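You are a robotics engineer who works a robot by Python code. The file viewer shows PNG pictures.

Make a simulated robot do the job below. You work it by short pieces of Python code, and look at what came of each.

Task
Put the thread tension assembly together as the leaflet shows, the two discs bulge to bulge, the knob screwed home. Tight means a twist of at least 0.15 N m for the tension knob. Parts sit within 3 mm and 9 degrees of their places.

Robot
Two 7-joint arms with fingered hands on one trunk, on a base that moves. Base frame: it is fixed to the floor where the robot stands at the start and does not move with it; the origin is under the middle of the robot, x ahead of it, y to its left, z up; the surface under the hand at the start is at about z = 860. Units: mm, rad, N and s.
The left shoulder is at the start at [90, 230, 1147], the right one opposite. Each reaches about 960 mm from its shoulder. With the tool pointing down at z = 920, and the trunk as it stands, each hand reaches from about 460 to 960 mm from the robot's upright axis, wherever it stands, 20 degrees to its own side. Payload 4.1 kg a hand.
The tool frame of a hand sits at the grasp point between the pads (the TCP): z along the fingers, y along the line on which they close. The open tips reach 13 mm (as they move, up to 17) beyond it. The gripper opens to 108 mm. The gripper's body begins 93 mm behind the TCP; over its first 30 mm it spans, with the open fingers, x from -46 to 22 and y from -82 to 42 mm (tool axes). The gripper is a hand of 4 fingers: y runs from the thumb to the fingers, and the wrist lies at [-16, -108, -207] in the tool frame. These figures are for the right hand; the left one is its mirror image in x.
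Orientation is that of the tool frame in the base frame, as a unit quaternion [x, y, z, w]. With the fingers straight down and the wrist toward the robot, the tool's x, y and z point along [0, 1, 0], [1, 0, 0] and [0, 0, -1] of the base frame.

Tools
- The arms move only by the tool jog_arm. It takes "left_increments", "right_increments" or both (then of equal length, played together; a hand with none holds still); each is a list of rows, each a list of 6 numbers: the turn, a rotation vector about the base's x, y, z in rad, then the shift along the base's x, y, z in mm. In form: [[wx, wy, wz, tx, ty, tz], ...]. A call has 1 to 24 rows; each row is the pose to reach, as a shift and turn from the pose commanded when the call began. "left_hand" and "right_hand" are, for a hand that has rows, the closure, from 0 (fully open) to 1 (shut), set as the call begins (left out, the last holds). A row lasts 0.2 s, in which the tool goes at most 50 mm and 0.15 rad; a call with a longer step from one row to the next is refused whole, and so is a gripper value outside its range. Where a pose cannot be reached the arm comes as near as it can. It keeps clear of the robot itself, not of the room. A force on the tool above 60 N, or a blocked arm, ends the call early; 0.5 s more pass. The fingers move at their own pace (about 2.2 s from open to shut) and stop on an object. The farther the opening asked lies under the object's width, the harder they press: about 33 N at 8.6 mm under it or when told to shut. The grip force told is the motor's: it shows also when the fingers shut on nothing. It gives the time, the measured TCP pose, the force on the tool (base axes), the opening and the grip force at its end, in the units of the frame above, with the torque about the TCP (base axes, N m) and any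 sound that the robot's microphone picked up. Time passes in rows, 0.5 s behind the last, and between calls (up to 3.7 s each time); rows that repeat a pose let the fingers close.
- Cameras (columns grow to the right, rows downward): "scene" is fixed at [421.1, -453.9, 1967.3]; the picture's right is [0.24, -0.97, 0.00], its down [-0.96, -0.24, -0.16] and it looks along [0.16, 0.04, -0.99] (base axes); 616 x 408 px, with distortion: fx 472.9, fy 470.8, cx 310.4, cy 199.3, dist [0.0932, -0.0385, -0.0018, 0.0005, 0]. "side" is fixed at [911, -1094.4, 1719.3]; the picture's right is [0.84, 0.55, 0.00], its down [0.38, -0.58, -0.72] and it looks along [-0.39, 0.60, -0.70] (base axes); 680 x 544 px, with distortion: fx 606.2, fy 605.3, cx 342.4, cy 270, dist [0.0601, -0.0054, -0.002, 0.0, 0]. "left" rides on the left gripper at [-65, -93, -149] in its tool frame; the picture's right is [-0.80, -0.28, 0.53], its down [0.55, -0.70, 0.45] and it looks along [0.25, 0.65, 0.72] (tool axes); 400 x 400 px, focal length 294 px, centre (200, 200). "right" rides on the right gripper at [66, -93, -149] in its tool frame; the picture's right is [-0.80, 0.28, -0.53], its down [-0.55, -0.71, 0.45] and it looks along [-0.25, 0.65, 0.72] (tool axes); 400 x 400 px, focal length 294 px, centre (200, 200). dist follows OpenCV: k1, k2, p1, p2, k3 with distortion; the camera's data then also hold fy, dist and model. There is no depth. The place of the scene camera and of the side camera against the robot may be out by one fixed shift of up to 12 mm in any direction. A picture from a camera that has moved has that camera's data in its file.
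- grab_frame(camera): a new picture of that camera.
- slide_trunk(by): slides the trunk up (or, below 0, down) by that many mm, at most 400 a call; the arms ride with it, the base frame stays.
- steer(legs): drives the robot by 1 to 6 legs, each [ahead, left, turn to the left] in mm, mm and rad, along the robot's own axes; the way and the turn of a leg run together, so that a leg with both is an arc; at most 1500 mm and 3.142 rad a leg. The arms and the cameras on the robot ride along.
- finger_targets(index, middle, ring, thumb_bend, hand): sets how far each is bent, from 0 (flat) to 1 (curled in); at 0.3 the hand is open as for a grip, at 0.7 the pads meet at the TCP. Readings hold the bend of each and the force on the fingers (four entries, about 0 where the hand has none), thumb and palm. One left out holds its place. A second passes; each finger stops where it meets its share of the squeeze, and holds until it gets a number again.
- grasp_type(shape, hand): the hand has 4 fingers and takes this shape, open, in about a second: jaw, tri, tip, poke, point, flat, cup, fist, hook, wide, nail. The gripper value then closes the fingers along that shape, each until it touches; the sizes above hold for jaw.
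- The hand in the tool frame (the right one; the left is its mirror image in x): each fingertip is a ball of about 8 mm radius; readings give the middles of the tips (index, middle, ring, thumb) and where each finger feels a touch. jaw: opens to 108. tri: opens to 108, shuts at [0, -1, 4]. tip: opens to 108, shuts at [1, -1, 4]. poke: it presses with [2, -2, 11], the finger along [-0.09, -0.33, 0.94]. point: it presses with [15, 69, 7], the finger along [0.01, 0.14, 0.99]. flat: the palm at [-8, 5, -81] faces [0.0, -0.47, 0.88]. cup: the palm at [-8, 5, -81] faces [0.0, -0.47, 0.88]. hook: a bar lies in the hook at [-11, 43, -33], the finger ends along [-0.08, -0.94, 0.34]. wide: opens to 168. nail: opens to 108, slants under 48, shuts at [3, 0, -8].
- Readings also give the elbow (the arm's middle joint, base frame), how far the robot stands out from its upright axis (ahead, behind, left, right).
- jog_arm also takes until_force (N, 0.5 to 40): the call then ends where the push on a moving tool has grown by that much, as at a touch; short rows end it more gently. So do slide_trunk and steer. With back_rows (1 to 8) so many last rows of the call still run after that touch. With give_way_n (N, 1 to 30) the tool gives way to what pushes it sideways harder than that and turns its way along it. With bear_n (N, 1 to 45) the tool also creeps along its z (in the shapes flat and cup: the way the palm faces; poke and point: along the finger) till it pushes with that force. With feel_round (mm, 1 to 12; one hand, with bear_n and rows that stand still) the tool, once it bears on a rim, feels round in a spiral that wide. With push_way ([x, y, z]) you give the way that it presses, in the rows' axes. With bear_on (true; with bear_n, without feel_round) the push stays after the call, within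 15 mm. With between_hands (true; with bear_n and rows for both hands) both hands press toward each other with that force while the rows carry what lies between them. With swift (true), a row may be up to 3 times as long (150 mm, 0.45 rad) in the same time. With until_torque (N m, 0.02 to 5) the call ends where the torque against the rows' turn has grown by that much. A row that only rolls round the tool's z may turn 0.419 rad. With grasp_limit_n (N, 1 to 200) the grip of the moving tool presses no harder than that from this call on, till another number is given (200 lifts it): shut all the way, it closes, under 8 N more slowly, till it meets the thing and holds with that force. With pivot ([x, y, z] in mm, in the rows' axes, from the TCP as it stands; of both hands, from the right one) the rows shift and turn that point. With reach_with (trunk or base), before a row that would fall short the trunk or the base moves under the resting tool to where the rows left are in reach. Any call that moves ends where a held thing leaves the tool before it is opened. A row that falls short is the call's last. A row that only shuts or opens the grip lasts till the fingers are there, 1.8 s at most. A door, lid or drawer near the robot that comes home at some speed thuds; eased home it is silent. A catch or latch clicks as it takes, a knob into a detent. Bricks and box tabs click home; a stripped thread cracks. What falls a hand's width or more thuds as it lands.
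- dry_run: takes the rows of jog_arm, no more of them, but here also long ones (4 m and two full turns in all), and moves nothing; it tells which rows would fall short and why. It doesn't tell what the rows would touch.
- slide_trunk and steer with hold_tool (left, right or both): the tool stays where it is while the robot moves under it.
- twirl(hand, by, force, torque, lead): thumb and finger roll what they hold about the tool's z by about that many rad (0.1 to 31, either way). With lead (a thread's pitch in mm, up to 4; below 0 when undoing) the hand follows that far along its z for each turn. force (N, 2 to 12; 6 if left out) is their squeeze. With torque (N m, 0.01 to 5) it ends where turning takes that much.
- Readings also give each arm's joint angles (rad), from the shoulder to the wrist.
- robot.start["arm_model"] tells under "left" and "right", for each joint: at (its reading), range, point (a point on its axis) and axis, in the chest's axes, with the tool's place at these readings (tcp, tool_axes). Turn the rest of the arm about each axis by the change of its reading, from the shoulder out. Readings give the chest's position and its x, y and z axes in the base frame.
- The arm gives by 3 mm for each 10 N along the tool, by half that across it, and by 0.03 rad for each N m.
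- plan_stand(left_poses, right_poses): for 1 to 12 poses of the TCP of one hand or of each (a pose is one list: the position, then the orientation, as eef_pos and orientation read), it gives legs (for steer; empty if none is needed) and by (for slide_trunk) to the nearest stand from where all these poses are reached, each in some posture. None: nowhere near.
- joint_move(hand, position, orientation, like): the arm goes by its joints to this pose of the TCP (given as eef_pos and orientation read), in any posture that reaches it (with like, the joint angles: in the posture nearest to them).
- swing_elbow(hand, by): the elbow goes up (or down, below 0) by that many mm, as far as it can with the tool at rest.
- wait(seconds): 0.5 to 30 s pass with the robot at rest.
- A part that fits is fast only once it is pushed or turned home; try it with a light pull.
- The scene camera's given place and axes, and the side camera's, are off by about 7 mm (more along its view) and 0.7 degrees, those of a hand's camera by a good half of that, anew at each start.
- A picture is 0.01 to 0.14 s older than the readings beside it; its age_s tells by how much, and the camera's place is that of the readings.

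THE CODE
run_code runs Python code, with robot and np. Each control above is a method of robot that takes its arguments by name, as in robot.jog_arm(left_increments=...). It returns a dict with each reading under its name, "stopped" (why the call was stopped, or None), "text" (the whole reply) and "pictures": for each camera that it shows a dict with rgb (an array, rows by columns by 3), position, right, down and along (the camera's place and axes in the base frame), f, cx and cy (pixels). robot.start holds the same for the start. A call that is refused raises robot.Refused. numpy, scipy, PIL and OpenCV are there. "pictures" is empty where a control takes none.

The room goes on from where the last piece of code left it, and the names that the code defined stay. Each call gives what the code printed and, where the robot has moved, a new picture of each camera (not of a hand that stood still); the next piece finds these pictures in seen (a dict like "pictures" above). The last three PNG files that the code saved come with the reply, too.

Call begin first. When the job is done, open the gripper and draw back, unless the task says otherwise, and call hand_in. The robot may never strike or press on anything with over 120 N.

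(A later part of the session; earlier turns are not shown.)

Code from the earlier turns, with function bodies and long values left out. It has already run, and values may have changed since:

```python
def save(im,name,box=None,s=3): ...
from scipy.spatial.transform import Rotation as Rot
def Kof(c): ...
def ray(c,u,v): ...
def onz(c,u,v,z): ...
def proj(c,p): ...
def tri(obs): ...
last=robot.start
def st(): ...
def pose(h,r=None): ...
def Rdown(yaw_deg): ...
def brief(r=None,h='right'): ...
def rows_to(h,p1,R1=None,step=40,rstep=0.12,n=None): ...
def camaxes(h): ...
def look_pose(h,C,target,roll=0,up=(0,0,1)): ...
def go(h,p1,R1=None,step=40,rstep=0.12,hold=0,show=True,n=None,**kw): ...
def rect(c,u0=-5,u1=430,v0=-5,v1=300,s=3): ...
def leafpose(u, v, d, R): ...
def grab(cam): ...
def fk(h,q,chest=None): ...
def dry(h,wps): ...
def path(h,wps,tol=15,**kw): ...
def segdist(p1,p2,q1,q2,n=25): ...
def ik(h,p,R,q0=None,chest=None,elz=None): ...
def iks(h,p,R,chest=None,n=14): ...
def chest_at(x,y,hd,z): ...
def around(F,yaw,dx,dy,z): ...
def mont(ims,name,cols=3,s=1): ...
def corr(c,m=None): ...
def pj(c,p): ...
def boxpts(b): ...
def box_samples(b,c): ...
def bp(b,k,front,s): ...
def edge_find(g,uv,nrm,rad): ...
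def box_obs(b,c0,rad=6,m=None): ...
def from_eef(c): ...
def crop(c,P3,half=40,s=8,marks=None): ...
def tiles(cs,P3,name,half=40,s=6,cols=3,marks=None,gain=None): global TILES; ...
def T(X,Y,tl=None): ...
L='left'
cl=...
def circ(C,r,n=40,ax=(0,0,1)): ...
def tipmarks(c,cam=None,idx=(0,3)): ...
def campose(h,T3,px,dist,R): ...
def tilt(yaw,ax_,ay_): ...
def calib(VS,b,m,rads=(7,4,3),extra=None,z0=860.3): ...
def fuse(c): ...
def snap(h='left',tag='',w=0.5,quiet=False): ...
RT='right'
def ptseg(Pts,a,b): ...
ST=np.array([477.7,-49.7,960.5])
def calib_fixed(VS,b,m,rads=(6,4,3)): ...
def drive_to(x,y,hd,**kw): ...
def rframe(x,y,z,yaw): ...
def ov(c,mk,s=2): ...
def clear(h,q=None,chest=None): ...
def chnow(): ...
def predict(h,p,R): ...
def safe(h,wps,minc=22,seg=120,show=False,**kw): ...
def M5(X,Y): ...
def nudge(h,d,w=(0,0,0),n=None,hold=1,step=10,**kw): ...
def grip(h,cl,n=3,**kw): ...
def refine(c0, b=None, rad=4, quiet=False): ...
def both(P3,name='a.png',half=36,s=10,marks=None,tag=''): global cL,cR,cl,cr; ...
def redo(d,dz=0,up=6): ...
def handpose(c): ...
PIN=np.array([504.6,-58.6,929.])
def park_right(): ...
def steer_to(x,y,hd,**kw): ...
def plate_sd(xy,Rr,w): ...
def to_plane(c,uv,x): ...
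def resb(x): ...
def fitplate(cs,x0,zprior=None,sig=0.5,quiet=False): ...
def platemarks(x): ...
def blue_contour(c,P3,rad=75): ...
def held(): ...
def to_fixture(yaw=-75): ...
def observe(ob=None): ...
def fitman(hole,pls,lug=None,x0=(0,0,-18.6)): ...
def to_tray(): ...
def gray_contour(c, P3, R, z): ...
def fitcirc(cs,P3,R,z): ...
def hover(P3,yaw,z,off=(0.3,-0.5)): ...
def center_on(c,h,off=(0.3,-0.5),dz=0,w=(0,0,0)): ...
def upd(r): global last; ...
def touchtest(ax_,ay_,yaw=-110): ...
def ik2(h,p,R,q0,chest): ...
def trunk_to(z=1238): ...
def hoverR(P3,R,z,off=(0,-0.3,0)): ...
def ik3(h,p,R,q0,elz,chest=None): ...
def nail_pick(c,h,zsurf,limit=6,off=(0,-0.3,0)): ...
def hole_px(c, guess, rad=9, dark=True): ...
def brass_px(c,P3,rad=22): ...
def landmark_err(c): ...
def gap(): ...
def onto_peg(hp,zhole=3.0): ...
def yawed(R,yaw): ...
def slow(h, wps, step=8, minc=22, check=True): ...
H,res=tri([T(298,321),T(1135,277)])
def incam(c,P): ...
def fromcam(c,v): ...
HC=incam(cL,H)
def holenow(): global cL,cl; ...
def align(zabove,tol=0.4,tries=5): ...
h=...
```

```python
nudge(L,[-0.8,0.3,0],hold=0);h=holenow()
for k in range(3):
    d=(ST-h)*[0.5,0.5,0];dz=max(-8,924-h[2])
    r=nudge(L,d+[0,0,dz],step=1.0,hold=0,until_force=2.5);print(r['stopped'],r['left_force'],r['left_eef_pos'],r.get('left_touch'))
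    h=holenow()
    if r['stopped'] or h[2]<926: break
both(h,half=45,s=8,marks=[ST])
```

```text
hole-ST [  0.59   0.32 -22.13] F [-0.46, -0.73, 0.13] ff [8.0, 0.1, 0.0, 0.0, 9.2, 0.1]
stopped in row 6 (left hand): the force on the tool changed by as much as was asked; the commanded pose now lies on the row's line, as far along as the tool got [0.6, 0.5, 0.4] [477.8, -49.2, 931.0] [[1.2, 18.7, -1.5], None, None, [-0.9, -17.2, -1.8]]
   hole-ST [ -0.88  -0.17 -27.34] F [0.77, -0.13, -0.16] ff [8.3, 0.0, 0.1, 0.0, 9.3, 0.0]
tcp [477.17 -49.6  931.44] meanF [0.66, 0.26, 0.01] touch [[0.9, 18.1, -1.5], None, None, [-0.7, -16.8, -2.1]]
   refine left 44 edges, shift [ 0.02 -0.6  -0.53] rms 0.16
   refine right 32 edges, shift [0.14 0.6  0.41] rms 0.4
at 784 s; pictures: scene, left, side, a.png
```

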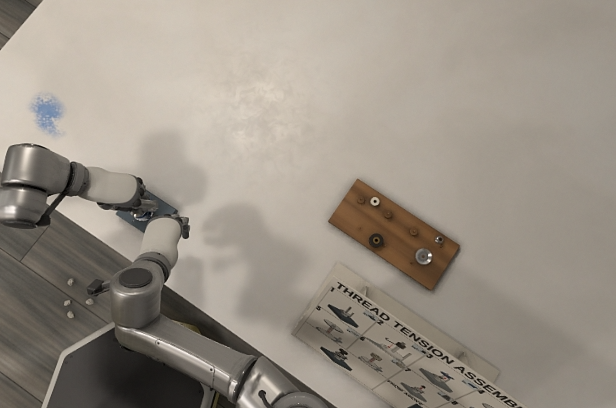

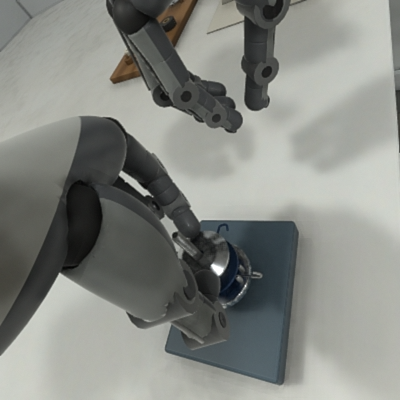

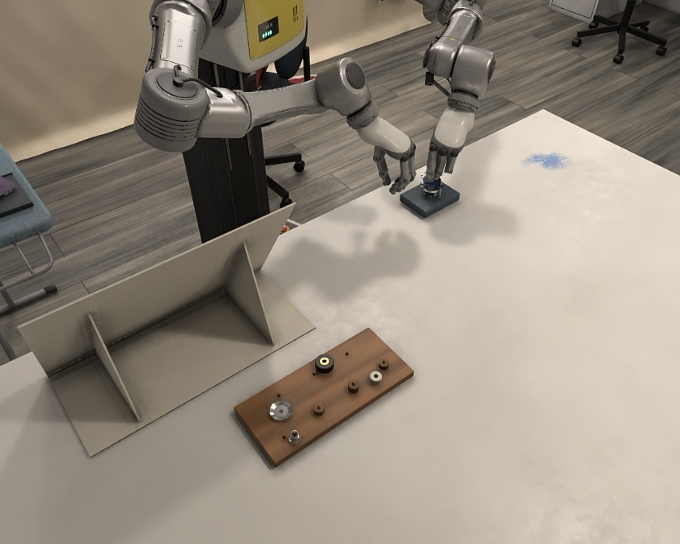

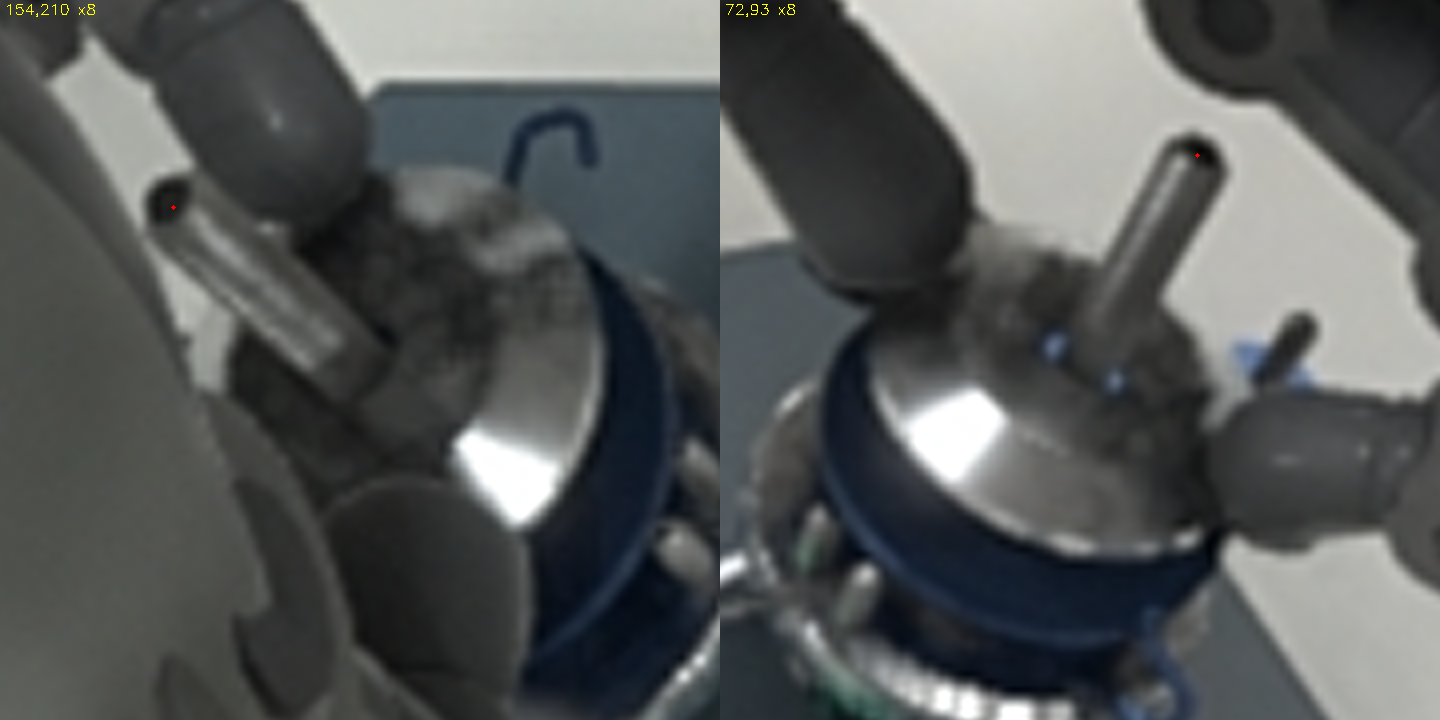

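```python
grip(L,0.6,n=5);print(last.get('left_touch'))
r=nudge(L,[0,0,45],step=5,hold=0,until_force=3);print(r['stopped'],r['left_eef_pos'])
both(ST-[0,0,36],half=45,s=8,marks=[circ(ST*[1,1,0]+[0,0,917.2],18,50),ST])
```

```text
grip 0.6 open 42.7 gf 0.1 ff [0.0, 0.1, 0.1, 0.0, 0.1, 0.0] tips [-1.0, 29.7, -7.2] [0.2, -29.6, -9.0] F [0.5, 0.1, 0.8]
None
None [476.6, -48.8, 977.2]
tcp [476.83 -50.09 976.74] meanF [0.05, 0.3, 0.05] touch None
   refine left 44 edges, shift [ 0.23 -0.61 -0.42] rms 0.14
   refine right 36 edges, shift [0.01 0.52 0.43] rms 0.14
at 789 s; pictures: scene, left, side, a.png
```

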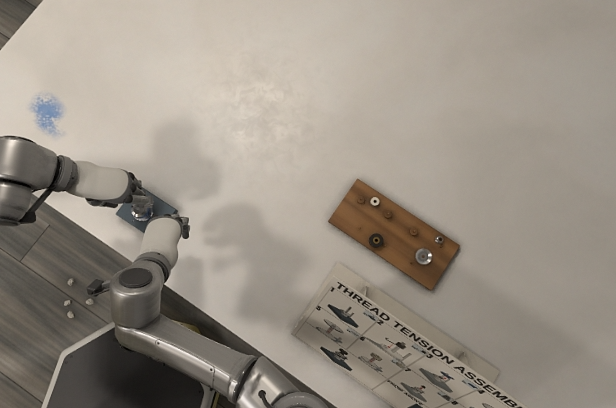

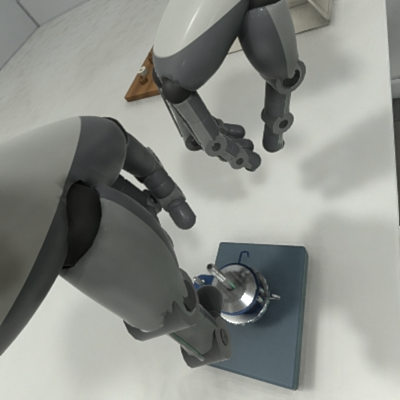

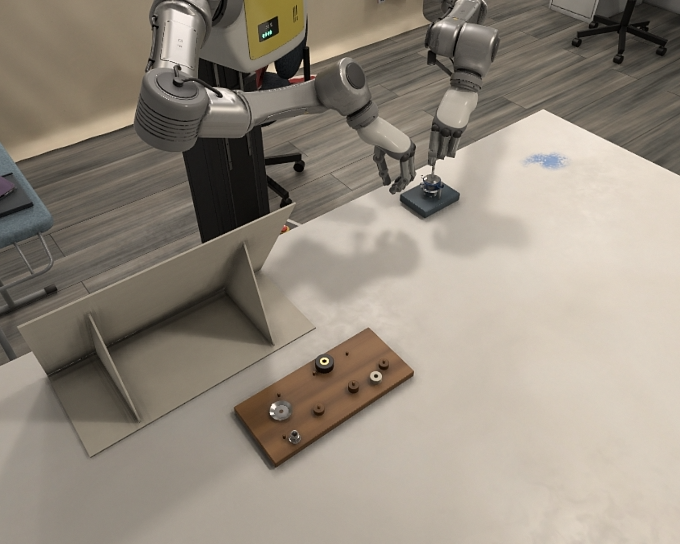

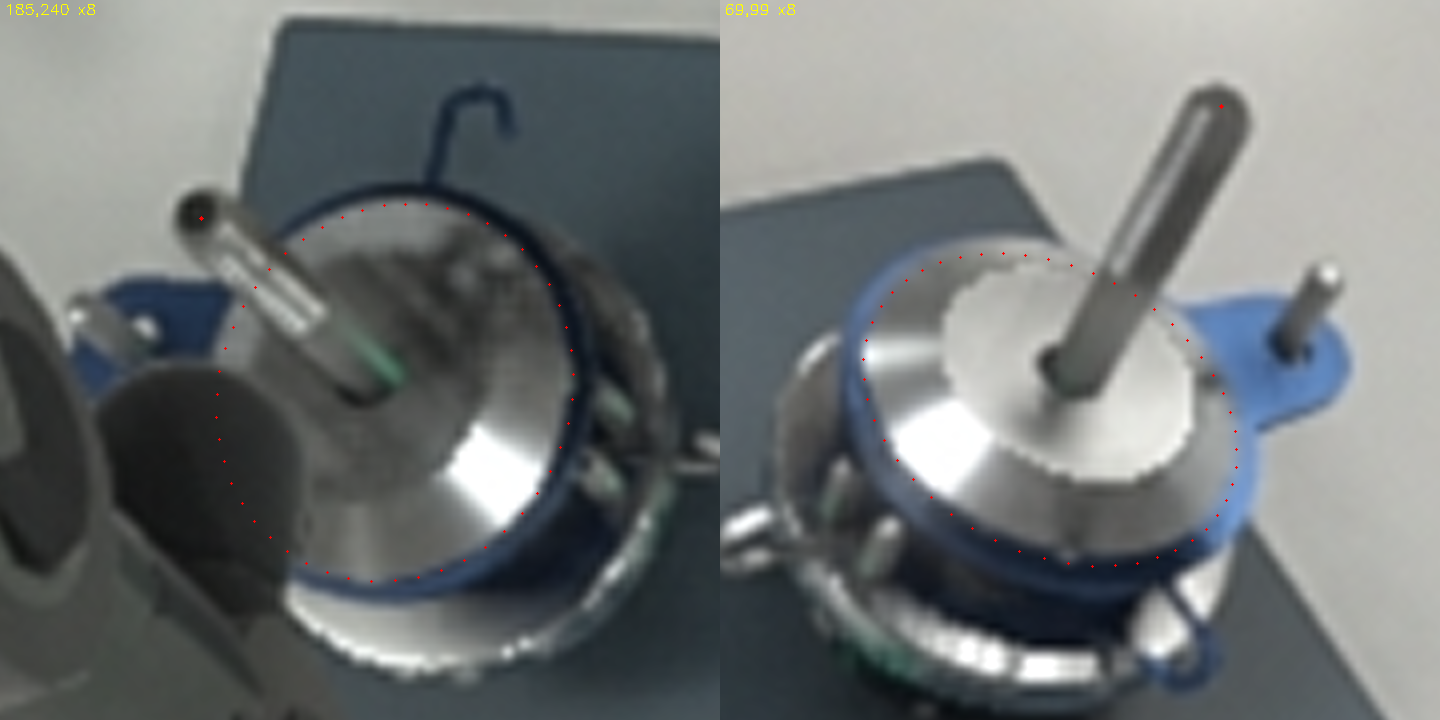

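```python
def chest_at(x,y,hd,z=1200):
    Rz=Rot.from_euler('z',hd,degrees=True);return (np.array([x,y,z])+Rz.apply([7.5,-3,0]),Rz.as_matrix())
qg=[1.05,0.93,-1.04,1.53,1.0,-0.95,0.78]
for nm,P_ in [('d2',[539,-687.2,875]),('cone',[584.7,-711.7,890])]:
  for st in [(-25,-55,-58),(-45,-130,-62),(-20,-55,-72),(-15,-45,-86)]:
    for yw in (-66,-85,-105):
        ch=chest_at(*st);q,e=ik2(L,np.array(P_,float),tilt(yw,-2,-7),qg,ch)
        t,Rt,pts,_=fk(L,q,ch)
        print(nm,st,yw,np.round(q,2),'err',round(e,1),'clear',clear(L,q,ch).min(),'elbow',np.round(pts[3]))
```

```text
d2 (-25, -55, -58) -66 [ 1.1   0.62 -1.12  1.25  0.86 -0.89  0.86] err 0.0 clear 27.0 elbow [ 519. -223. 1091.]
d2 (-25, -55, -58) -85 [ 1.13  0.62 -1.07  1.14  1.21 -0.82  0.29] err 0.0 clear 40.0 elbow [ 518. -230. 1102.]
d2 (-25, -55, -58) -105 [ 1.16  0.5  -0.84  0.85  1.48 -1.01 -0.42] err 0.0 clear 60.0 elbow [ 489. -265. 1102.]
d2 (-45, -130, -62) -66 [ 0.92  0.91 -1.04  1.59  0.8  -0.92  0.96] err 0.0 clear 30.0 elbow [ 549. -224. 1088.]
d2 (-45, -130, -62) -85 [ 0.97  0.94 -1.05  1.51  1.16 -0.79  0.44] err 0.0 clear 44.0 elbow [ 554. -227. 1108.]
d2 (-45, -130, -62) -105 [ 0.96  0.85 -0.86  1.33  1.5  -0.95 -0.22] err 0.0 clear 70.0 elbow [ 540. -250. 1092.]
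d2 (-20, -55, -72) -66 [ 0.88  0.98 -1.    1.54  0.79 -0.92  1.02] err 0.0 clear 33.0 elbow [ 564. -225. 1094.]
d2 (-20, -55, -72) -85 [ 0.93  1.02 -1.03  1.46  1.14 -0.76  0.51] err 0.0 clear 46.0 elbow [ 569. -228. 1114.]
d2 (-20, -55, -72) -105 [ 0.92  0.93 -0.83  1.28  1.49 -0.92 -0.18] err 0.0 clear 69.0 elbow [ 554. -247. 1099.]
d2 (-15, -45, -86) -66 [ 0.61  1.32 -0.89  1.7   0.78 -0.83  1.19] err 0.0 clear 40.0 elbow [ 587. -233. 1134.]
d2 (-15, -45, -86) -85 [ 0.71  1.38 -1.    1.64  1.14 -0.61  0.68] err 0.0 clear 53.0 elbow [ 590. -237. 1162.]
d2 (-15, -45, -86) -105 [ 0.64  1.28 -0.73  1.48  1.59 -0.78 -0.1 ] err 0.0 clear 69.0 elbow [ 581. -248. 1132.]
cone (-25, -55, -58) -66 [ 1.19  0.56 -1.12  0.99  1.03 -0.83  0.65] err 0.0 clear 48.0 elbow [ 502. -255. 1113.]
cone (-25, -55, -58) -85 [ 1.22  0.49 -0.95  0.77  1.36 -0.87 -0.04] err 0.0 clear 59.0 elbow [ 484. -277. 1119.]
cone (-25, -55, -58) -105 [ 1.33  0.36 -0.78  0.37  1.58 -1.02 -0.73] err 13.9 clear 54.0 elbow [ 443. -319. 1150.]
cone (-45, -130, -62) -66 [ 1.    0.89 -1.05  1.41  0.94 -0.87  0.8 ] err 0.0 clear 60.0 elbow [ 545. -249. 1107.]
cone (-45, -130, -62) -85 [ 1.02  0.87 -0.98  1.29  1.31 -0.83  0.2 ] err 0.0 clear 78.0 elbow [ 543. -258. 1112.]
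cone (-45, -130, -62) -105 [ 1.04  0.75 -0.76  1.03  1.54 -1.07 -0.44] err 0.0 clear 97.0 elbow [ 520. -294. 1102.]
cone (-20, -55, -72) -66 [ 0.96  0.96 -1.02  1.35  0.94 -0.86  0.86] err 0.0 clear 62.0 elbow [ 558. -248. 1112.]
cone (-20, -55, -72) -85 [ 0.99  0.95 -0.96  1.23  1.3  -0.81  0.26] err 0.0 clear 78.0 elbow [ 556. -256. 1118.]
cone (-20, -55, -72) -105 [ 1.01  0.83 -0.73  0.96  1.54 -1.04 -0.42] err 0.0 clear 100.0 elbow [ 530. -291. 1108.]
cone (-15, -45, -86) -66 [ 0.71  1.32 -0.94  1.54  0.94 -0.77  1.02] err 0.0 clear 68.0 elbow [ 582. -252. 1147.]
cone (-15, -45, -86) -85 [ 0.75  1.32 -0.93  1.44  1.35 -0.67  0.39] err 0.0 clear 80.0 elbow [ 581. -257. 1156.]
cone (-15, -45, -86) -105 [ 0.71  1.18 -0.61  1.22  1.63 -0.95 -0.31] err 0.0 clear 112.0 elbow [ 564. -280. 1118.]
at 789 s; pictures: none, as the robot has not moved
```

```python
def to_tray2(st=(-20,-55,-72)):
    p,R=pose(L)
    if not safe(L,[([p[0],p[1],max(p[2],1000)],None),([570,0,1010],tilt(-75,-2,-7))]): return False
    if not park_right(): return False
    steer_to(-85,10,-45,hold_tool='left')
    if not safe(L,[([615,-330,980],tilt(-75,-2,-7))]): return False
    if not safe(L,[([615,-450,980],tilt(-75,-2,-7))]): return False
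    print('right z',pose(RT)[0],clear(RT))
    steer_to(*st,hold_tool='left');print(clear(L),clear(RT),last['chest position'],last['right_eef_pos']);return True
to_tray2()
```

```text
clear 459.0 q [1.283, 0.532, -0.991, 1.422, 1.616, -1.107, -0.243]
right parked True [1.651, 1.545, -1.141, 2.262, 1.562, -1.253, 0.918]
base [-84.1, 13.1, -0.793] None left tcp [566.9, -4.8, 1012.0] [0.503, 1.995, -0.826, 2.213, 2.059, -0.428, -0.257]
   clear 212.0 q [0.983, 1.051, -0.915, 1.681, 1.304, -0.927, 0.312]
   clear 151.0 q [1.159, 0.759, -0.965, 1.319, 1.29, -0.967, 0.255]
right z [ 121.8 -578.3 1253.5] [566. 471. 457. 271. 434.]
base [-25.0, -58.0, -1.238] None left tcp [617.8, -439.9, 981.3] [0.407, 1.7, -0.728, 2.073, 1.136, -0.583, 0.808]
[414. 203. 195. 165. 162.] [589. 576. 569. 412. 532.] [-18.0, -60.1, 1230.7] [-88.2, -676.1, 1254.4]
at 812 s; pictures: scene, right, left, side
```

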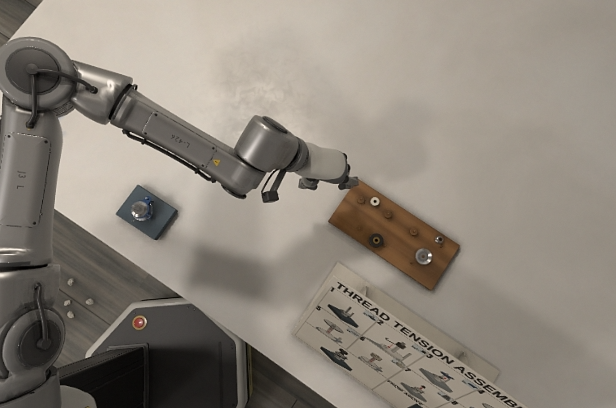

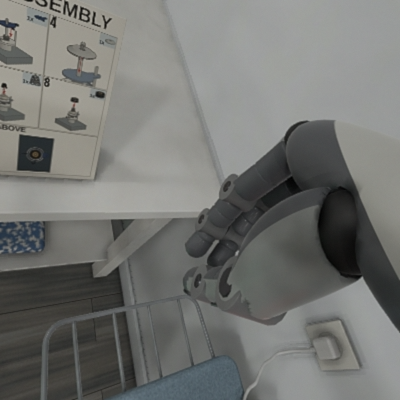

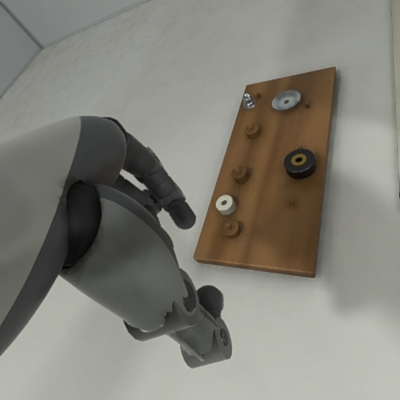

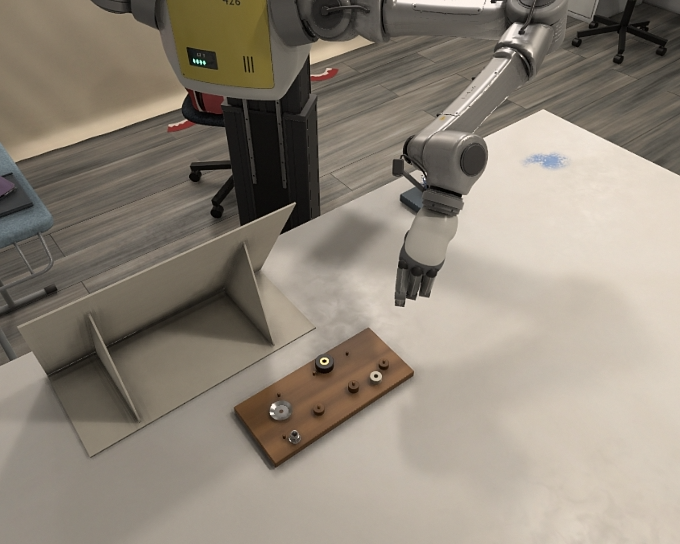

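```python
D2=np.array([539,-687.2,876.5]);RD=tilt(-90,-1,-7)
ok=safe(L,[([590,-620,950],RD),hoverR(D2,RD,925)],step=25) and safe(L,[hoverR(D2,RD,897)],step=8)
c=snap(tag='d2');print(landmark_err(c) if False else '')
tiles([c],D2,'a.png',50,8,1,[circ(D2,18,50),circ(D2-[0,0,2.8],3.5,12)])
```

```text
clear 31.0 q [0.941, 0.974, -0.922, 1.421, 1.243, -0.862, 0.3]
   clear 36.0 q [0.904, 0.953, -0.923, 1.403, 1.227, -0.824, 0.291]
186 left d2 tcp [ 538.26 -686.94  895.67] reading-fused [ 0.44 -0.96  0.13]
at 818 s; pictures: scene, left, side, a.png
```

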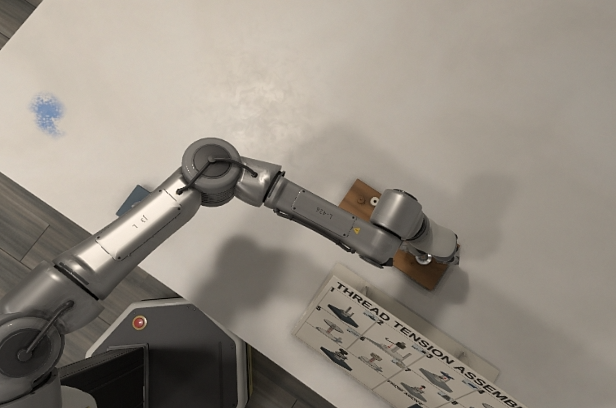

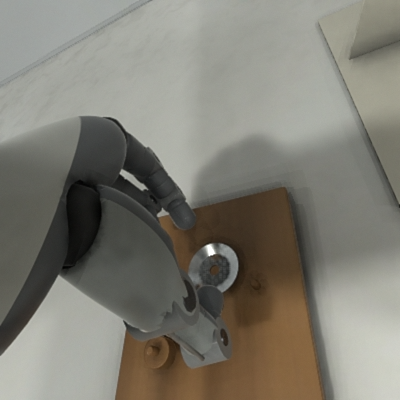

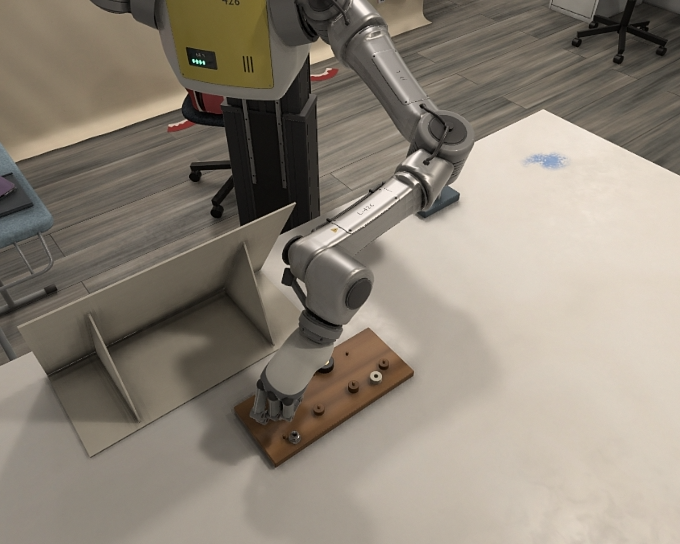

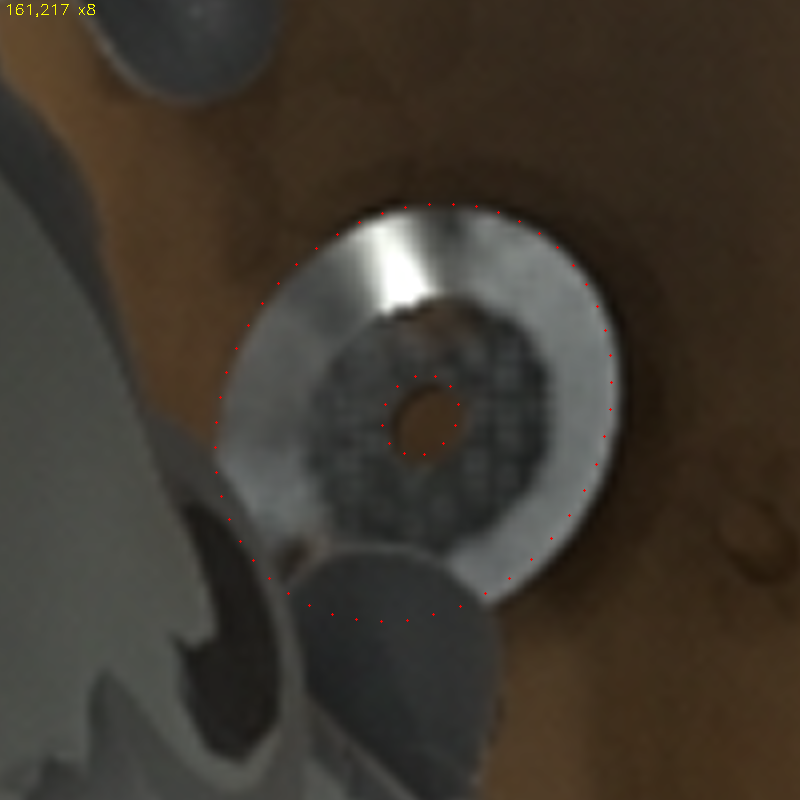

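```python
h=onz(*T(428,423),873.7);print(h)
c0,c1,c2=nail_pick(c,h,873,limit=5,off=(-0.5,-0.4,0))
```

```text
[ 538.59 -686.13  873.7 ]
   shift [ 0.82  0.41 -0.  ]
t=821.4 stop=stopped in row 10 (left hand): the force on the tool changed by as much as was asked; the commanded pose now lies on the row's line, as far along as the tool got p=[ 539.2 -686.9  873.8] yaw=-90.2 z=[-0.126, -0.018, -0.992] F=[-0.3, 0.0, -0.8] T=[0.04, 0.0, 0.03] open=43.0 gf=0.1 ff=[0.1, 0.0, 0.0, 0.0, 0.4, 0.0] elbow=[554.0, -228.2, 1116.8]
[0.1, 0.0, 0.0, 0.0, 3.7, 0.0] [None, None, None, [7.4, -25.5, 0.0]]
[5.3, 0.0, 0.0, 0.1, 4.4, 0.0] [[0.0, 17.8, -2.4], None, None, [0.7, -17.0, -3.8]] [[-1.8, 19.6, -8.4], [9.2, -3.4, -60.9], [26.8, -6.3, -69.1], [-0.1, -20.6, -10.2]]
188 left pick tcp [ 539.51 -686.94  875.1 ] reading-fused [ 0.59 -0.46 -0.3 ]
189 left pick tcp [ 539.22 -686.88  882.77] reading-fused [ 0.78  0.58 -0.07]
   held? [3.8, 0.0, 0.1, 0.0, 3.9, 0.0] [[1.5, 16.7, -2.1], None, None, [0.3, -17.2, -3.6]]
[[-1.8, 19.6, -8.4], [9.2, -3.4, -60.9], [26.8, -6.3, -69.1], [0.1, -21.1, -9.1]]
at 829 s; pictures: scene, left, side, a.png
```

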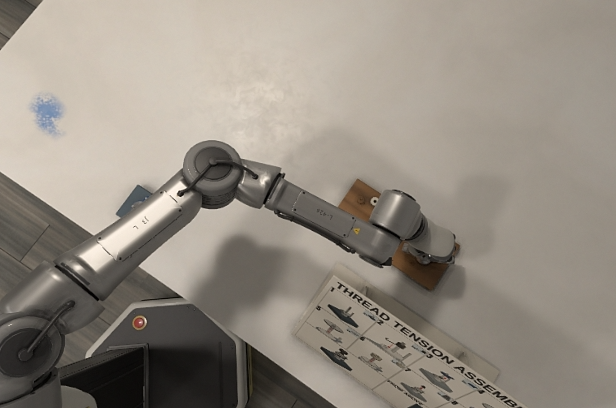

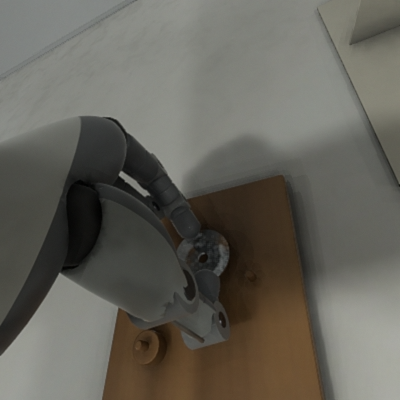

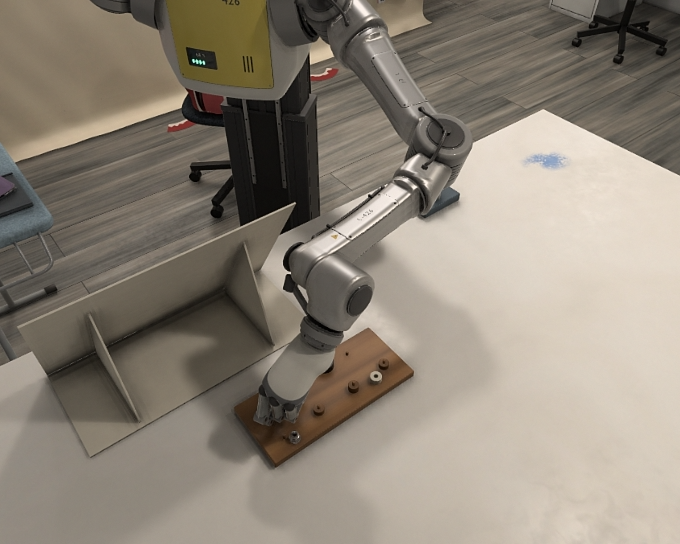

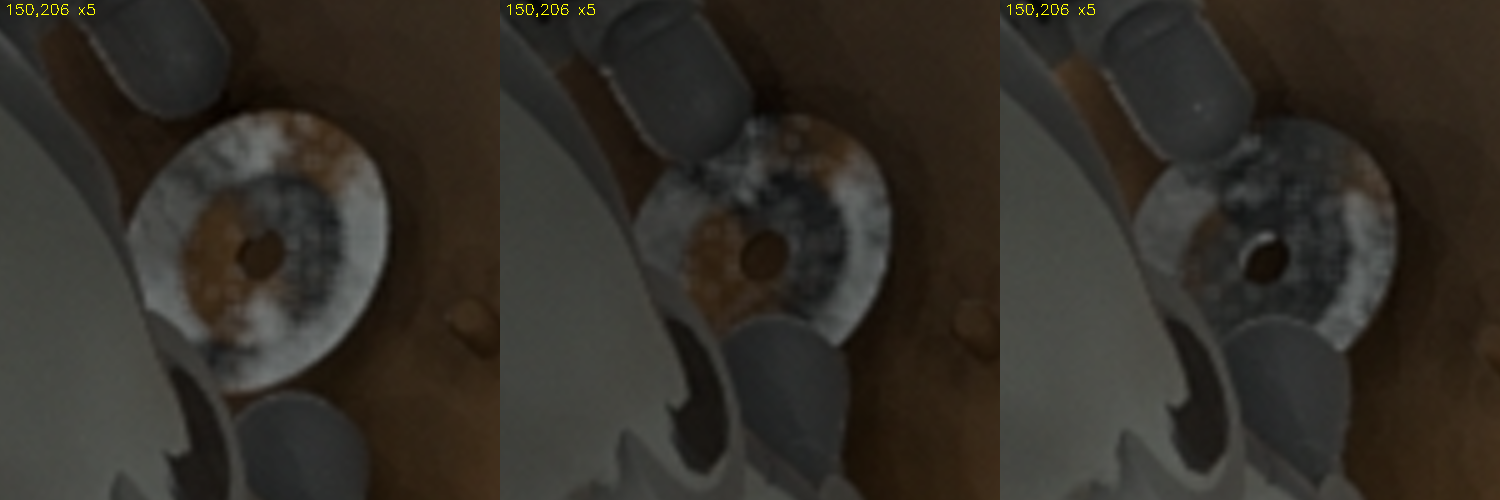

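```python
upd(robot.wait(seconds=3));held()
RC=pose(L)[1]
ok=slow(L,[([540,-686,905],None)],step=4)
c0=snap(tag='carry',quiet=True);held()
ok=ok and slow(L,[([590,-620,912],None),([615,-480,915],yawed(RC,-80))],step=7)
c1=snap(tag='carry',quiet=True);held()
tiles([c0,c1],np.array([c['tcp'] for c in (c0,c1)]),'a.png',50,6,2)
```

```text
held? [3.5, 0.1, 0.0, 0.0, 2.8, 0.0] [[1.8, 15.5, -1.8], None, None, [-1.5, -17.4, -2.1]]
   at [ 540.9 -687.7  904.5] q [0.908, 0.96, -0.909, 1.41, 1.234, -0.843, 0.286] ff [3.5, 0.0, 0.1, 0.0, 2.8, 0.0] clear 35.0
   held? [2.5, 0.0, 0.0, 0.1, 2.8, 0.1] [[0.7, 17.0, -1.5], None, None, [0.3, -17.0, -1.7]]
   at [ 614.3 -479.4  915.8] q [0.457, 1.475, -0.756, 1.915, 1.161, -0.642, 0.581] ff [3.0, 0.0, 0.1, 0.0, 2.4, 0.1] clear 144.0
   held? [3.0, 0.0, 0.0, 0.0, 3.0, 0.0] [[1.7, 17.6, -2.0], None, None, [0.1, -17.0, -2.3]]
at 845 s; pictures: scene, left, side, a.png
```

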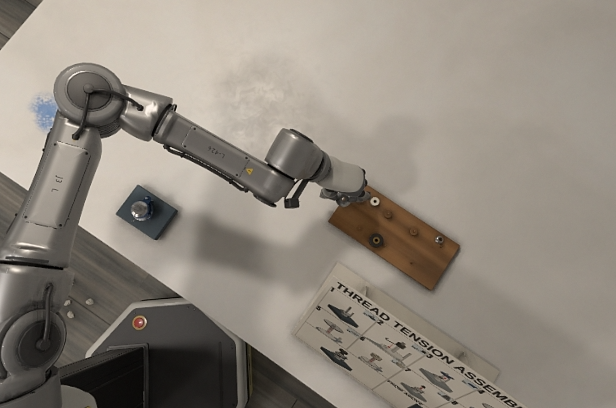

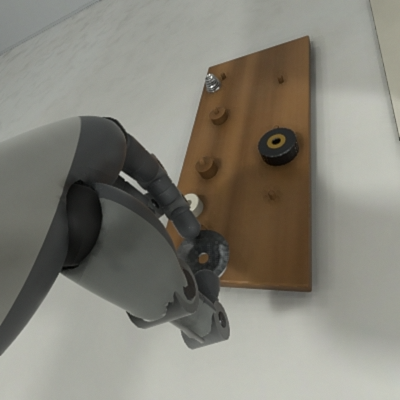

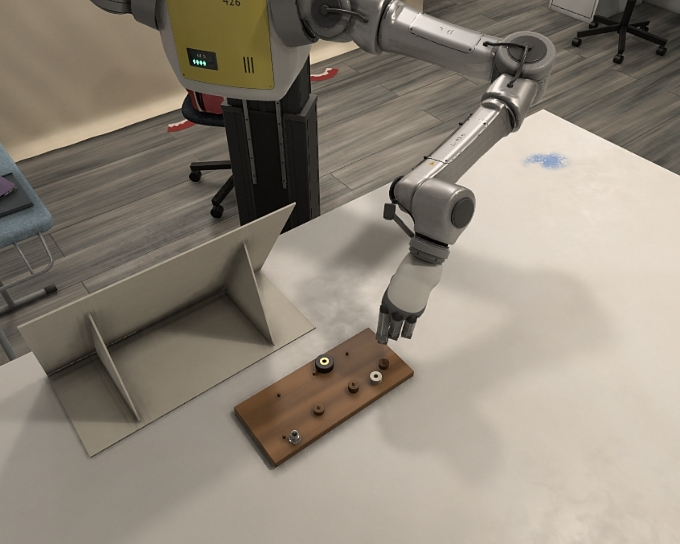

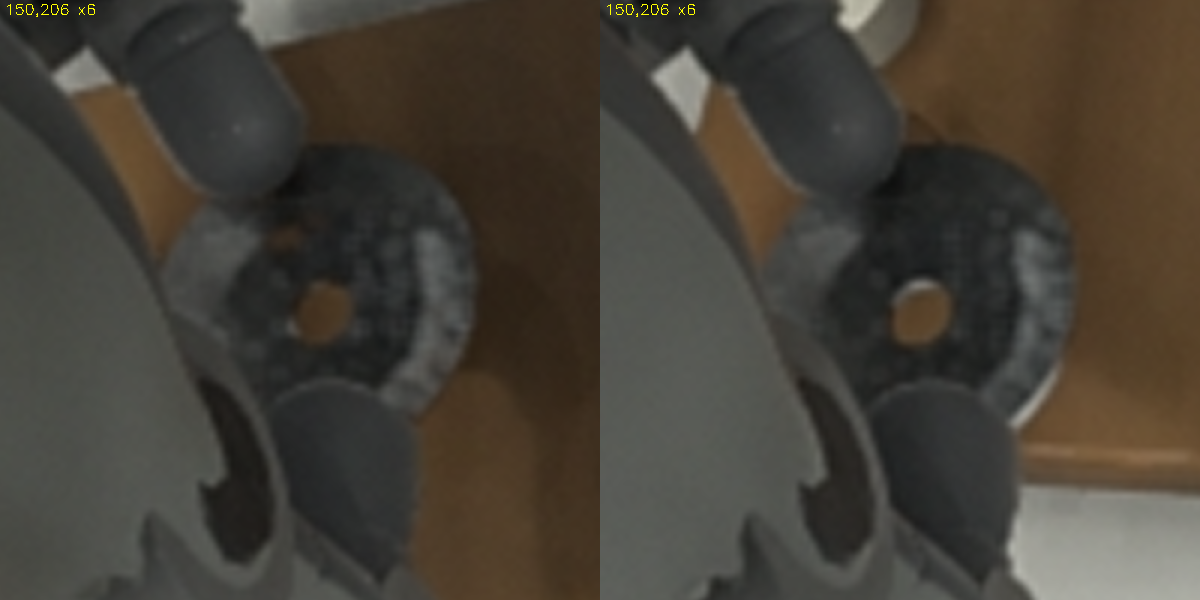

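```python
RC=pose(L)[1]
ok=slow(L,[([615,-420,912],None),([615,-415,878],None)],step=6)
held();print(last['left_gripper_force'],last['left_opening'])
grip(L,1.0,n=5,grasp_limit_n=7);held()
upd(robot.wait(seconds=3));held();print(last['left_gripper_force'],last['left_opening'])
c1=snap(tag='carry',quiet=True)
tiles([c1],c1['tcp'],'a.png',50,7,1)
```

```text
at [ 614.9 -416.   878.7] q [0.241, 1.562, -0.731, 1.988, 1.04, -0.471, 0.658] ff [2.9, 0.0, 0.1, 0.0, 2.9, 0.1] clear 198.0
   held? [2.9, 0.0, 0.1, 0.0, 2.9, 0.1] [[1.4, 16.8, -2.3], None, None, [-1.1, -17.2, -1.7]]
3.1 27.0
   grip 1.0 open 26.9 gf 3.6 ff [2.9, 0.1, 0.1, 0.1, 2.8, 0.0] tips [-1.8, 19.6, -8.4] [0.1, -21.1, -9.1] F [-0.3, -0.3, 0.4]
   held? [2.9, 0.1, 0.1, 0.1, 2.8, 0.0] [[2.0, 16.9, -2.5], None, None, [-1.0, -17.3, -1.4]]
   held? [3.2, 0.1, 0.0, 0.0, 2.9, 0.0] [[2.5, 16.3, -2.5], None, None, [-1.3, -17.1, -1.3]]
3.3 26.8
at 855 s; pictures: scene, left, side, a.png
```

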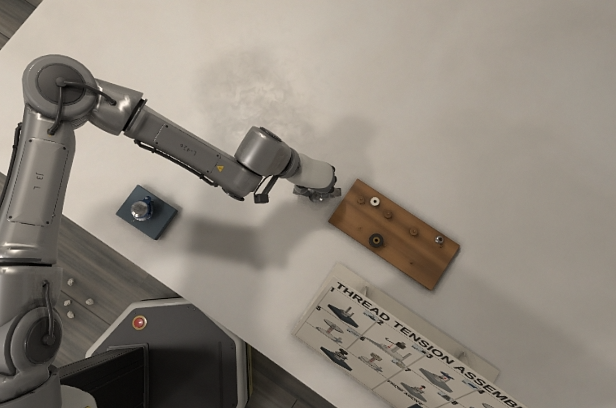

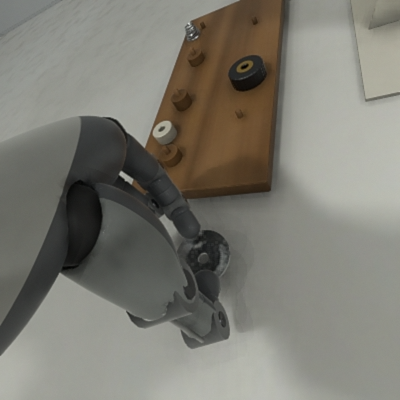

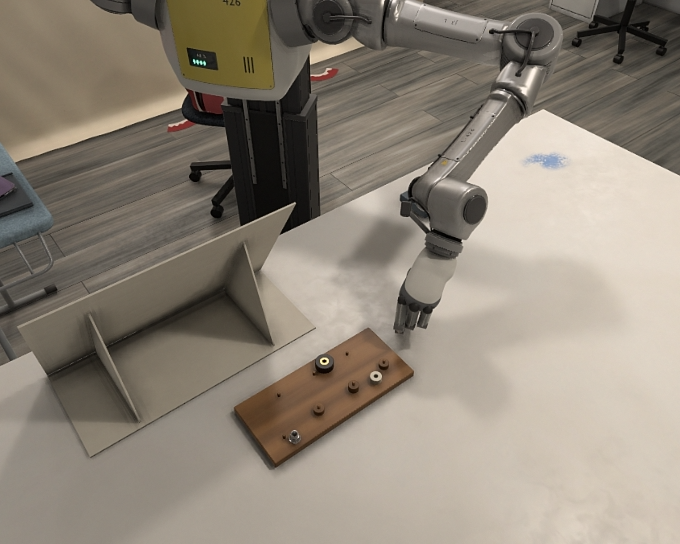

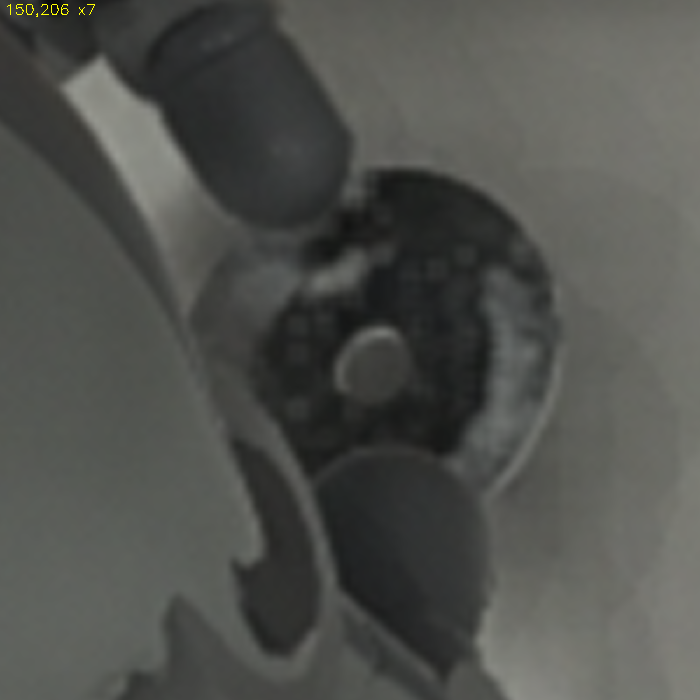

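```python
def carry_in(RC,zlow=900,ztop=985,check=True):
    ok=lambda: (not check) or held()
    p,_=pose(L)
    if not slow(L,[([p[0],p[1],max(p[2],zlow)],None)],step=5,check=check): return False
    steer_to(-85,10,-45,hold_tool='left')
    if not ok(): return False
    if not slow(L,[([610,-200,max(zlow,915)],yawed(RC,-75)),([600,-60,max(zlow,945)],yawed(RC,-75)),([585,0,ztop],yawed(RC,-75))],check=check): return False
    steer_to(-130,45,0,hold_tool='left')
    if not ok(): return False
    dz=1238-last['chest position'][2]
    if abs(dz)>10: upd(robot.slide_trunk(by=float(dz),hold_tool='left'))
    return ok()
print(carry_in(RC))
c1=snap(tag='carry',quiet=True)
tiles([c1],c1['tcp'],'a.png',50,7,1)
```

```text
at [ 615.8 -416.7  899.2] q [0.26, 1.606, -0.723, 2.012, 1.091, -0.48, 0.649] ff [2.9, 0.0, 0.1, 0.0, 2.4, 0.0] clear 194.0
base [-83.4, 8.8, -0.788] None left tcp [616.4, -412.6, 900.9] [1.023, 0.747, -0.953, 1.304, 1.311, -0.888, 0.075]
   held? [3.1, 0.0, 0.1, 0.0, 2.5, 0.0] [[2.3, 17.0, -2.5], None, None, [-1.1, -16.9, -2.7]]
   at [586.3   1.1 985. ] q [0.304, 1.908, -0.658, 2.15, 1.957, -0.459, -0.211] ff [2.9, 0.0, 0.0, 0.0, 2.7, 0.0] clear 469.0
base [-126.8, 49.5, 0.002] None left tcp [587.7, 1.5, 984.7] [1.255, 0.447, -0.942, 1.285, 1.569, -1.161, -0.335]
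   held? [4.5, 0.0, 0.0, 0.0, 4.4, 0.1] [[0.9, 16.3, -1.9], None, None, [-0.1, -17.4, -2.0]]
   held? [4.5, 0.0, 0.0, 0.0, 4.4, 0.1] [[0.9, 16.3, -1.9], None, None, [-0.1, -17.4, -2.0]]
True
at 887 s; pictures: scene, right, left, side, a.png
```

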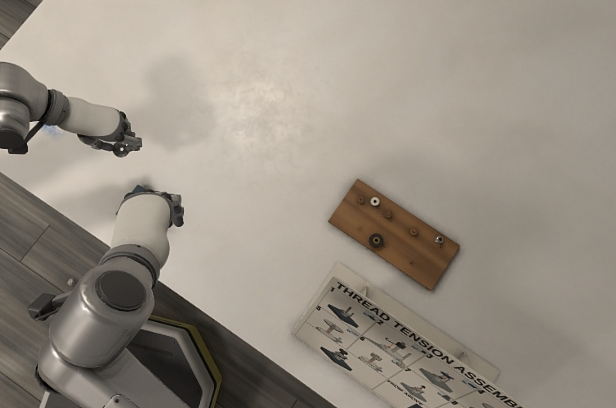

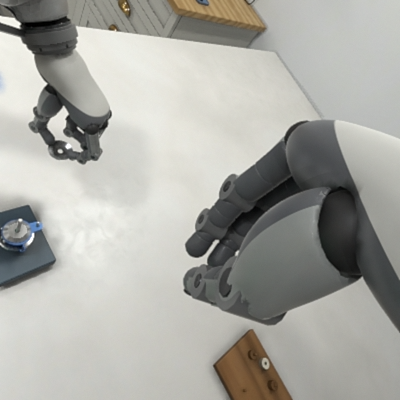

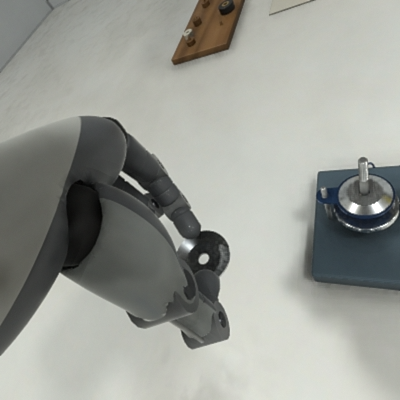

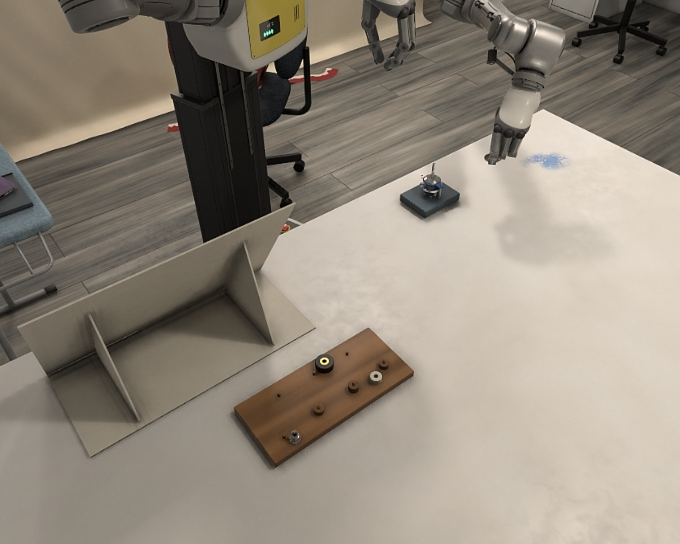

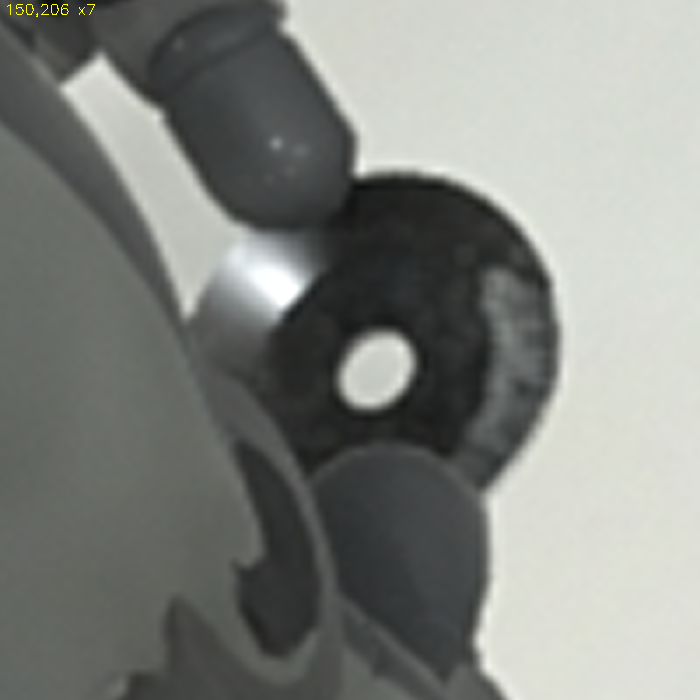

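```python
ok=observe()
print(last['chest position']);held()
if ok:
    R=yawed(RC,-75)
    tgt=ST+[0,0,18]-R.apply([0,-0.5,0])*[1,1,0]
    slow(L,[(tgt+[0,0,6],R),(tgt,R)],step=6)
    both(ST+[0,0,12],half=45,s=8,marks=[ST,PIN])
```

```text
observer True 174.0 [1.117, 1.237, -1.442, 2.375, 0.586, -1.152, 1.478]
[-120.5, 46.4, 1229.5]
   held? [4.5, 0.0, 0.0, 0.0, 4.4, 0.0] [[1.0, 15.8, -2.0], None, None, [-0.4, -16.9, -2.5]]
   at [478.7 -51.5 977.9] q [1.164, 0.485, -1.007, 1.73, 1.342, -1.112, 0.082] ff [4.5, 0.0, 0.1, 0.1, 4.6, 0.0] clear 380.0
tcp [477.71 -51.68 978.47] meanF [-0.35, 0.13, -0.22] touch [[1.5, 15.6, -2.1], None, None, [0.0, -17.1, -1.6]]
   refine left 42 edges, shift [-0.13 -0.22 -0.24] rms 0.13
   refine right 36 edges, shift [0.16 0.61 0.14] rms 0.1
at 900 s; pictures: scene, right, left, side, a.png
```

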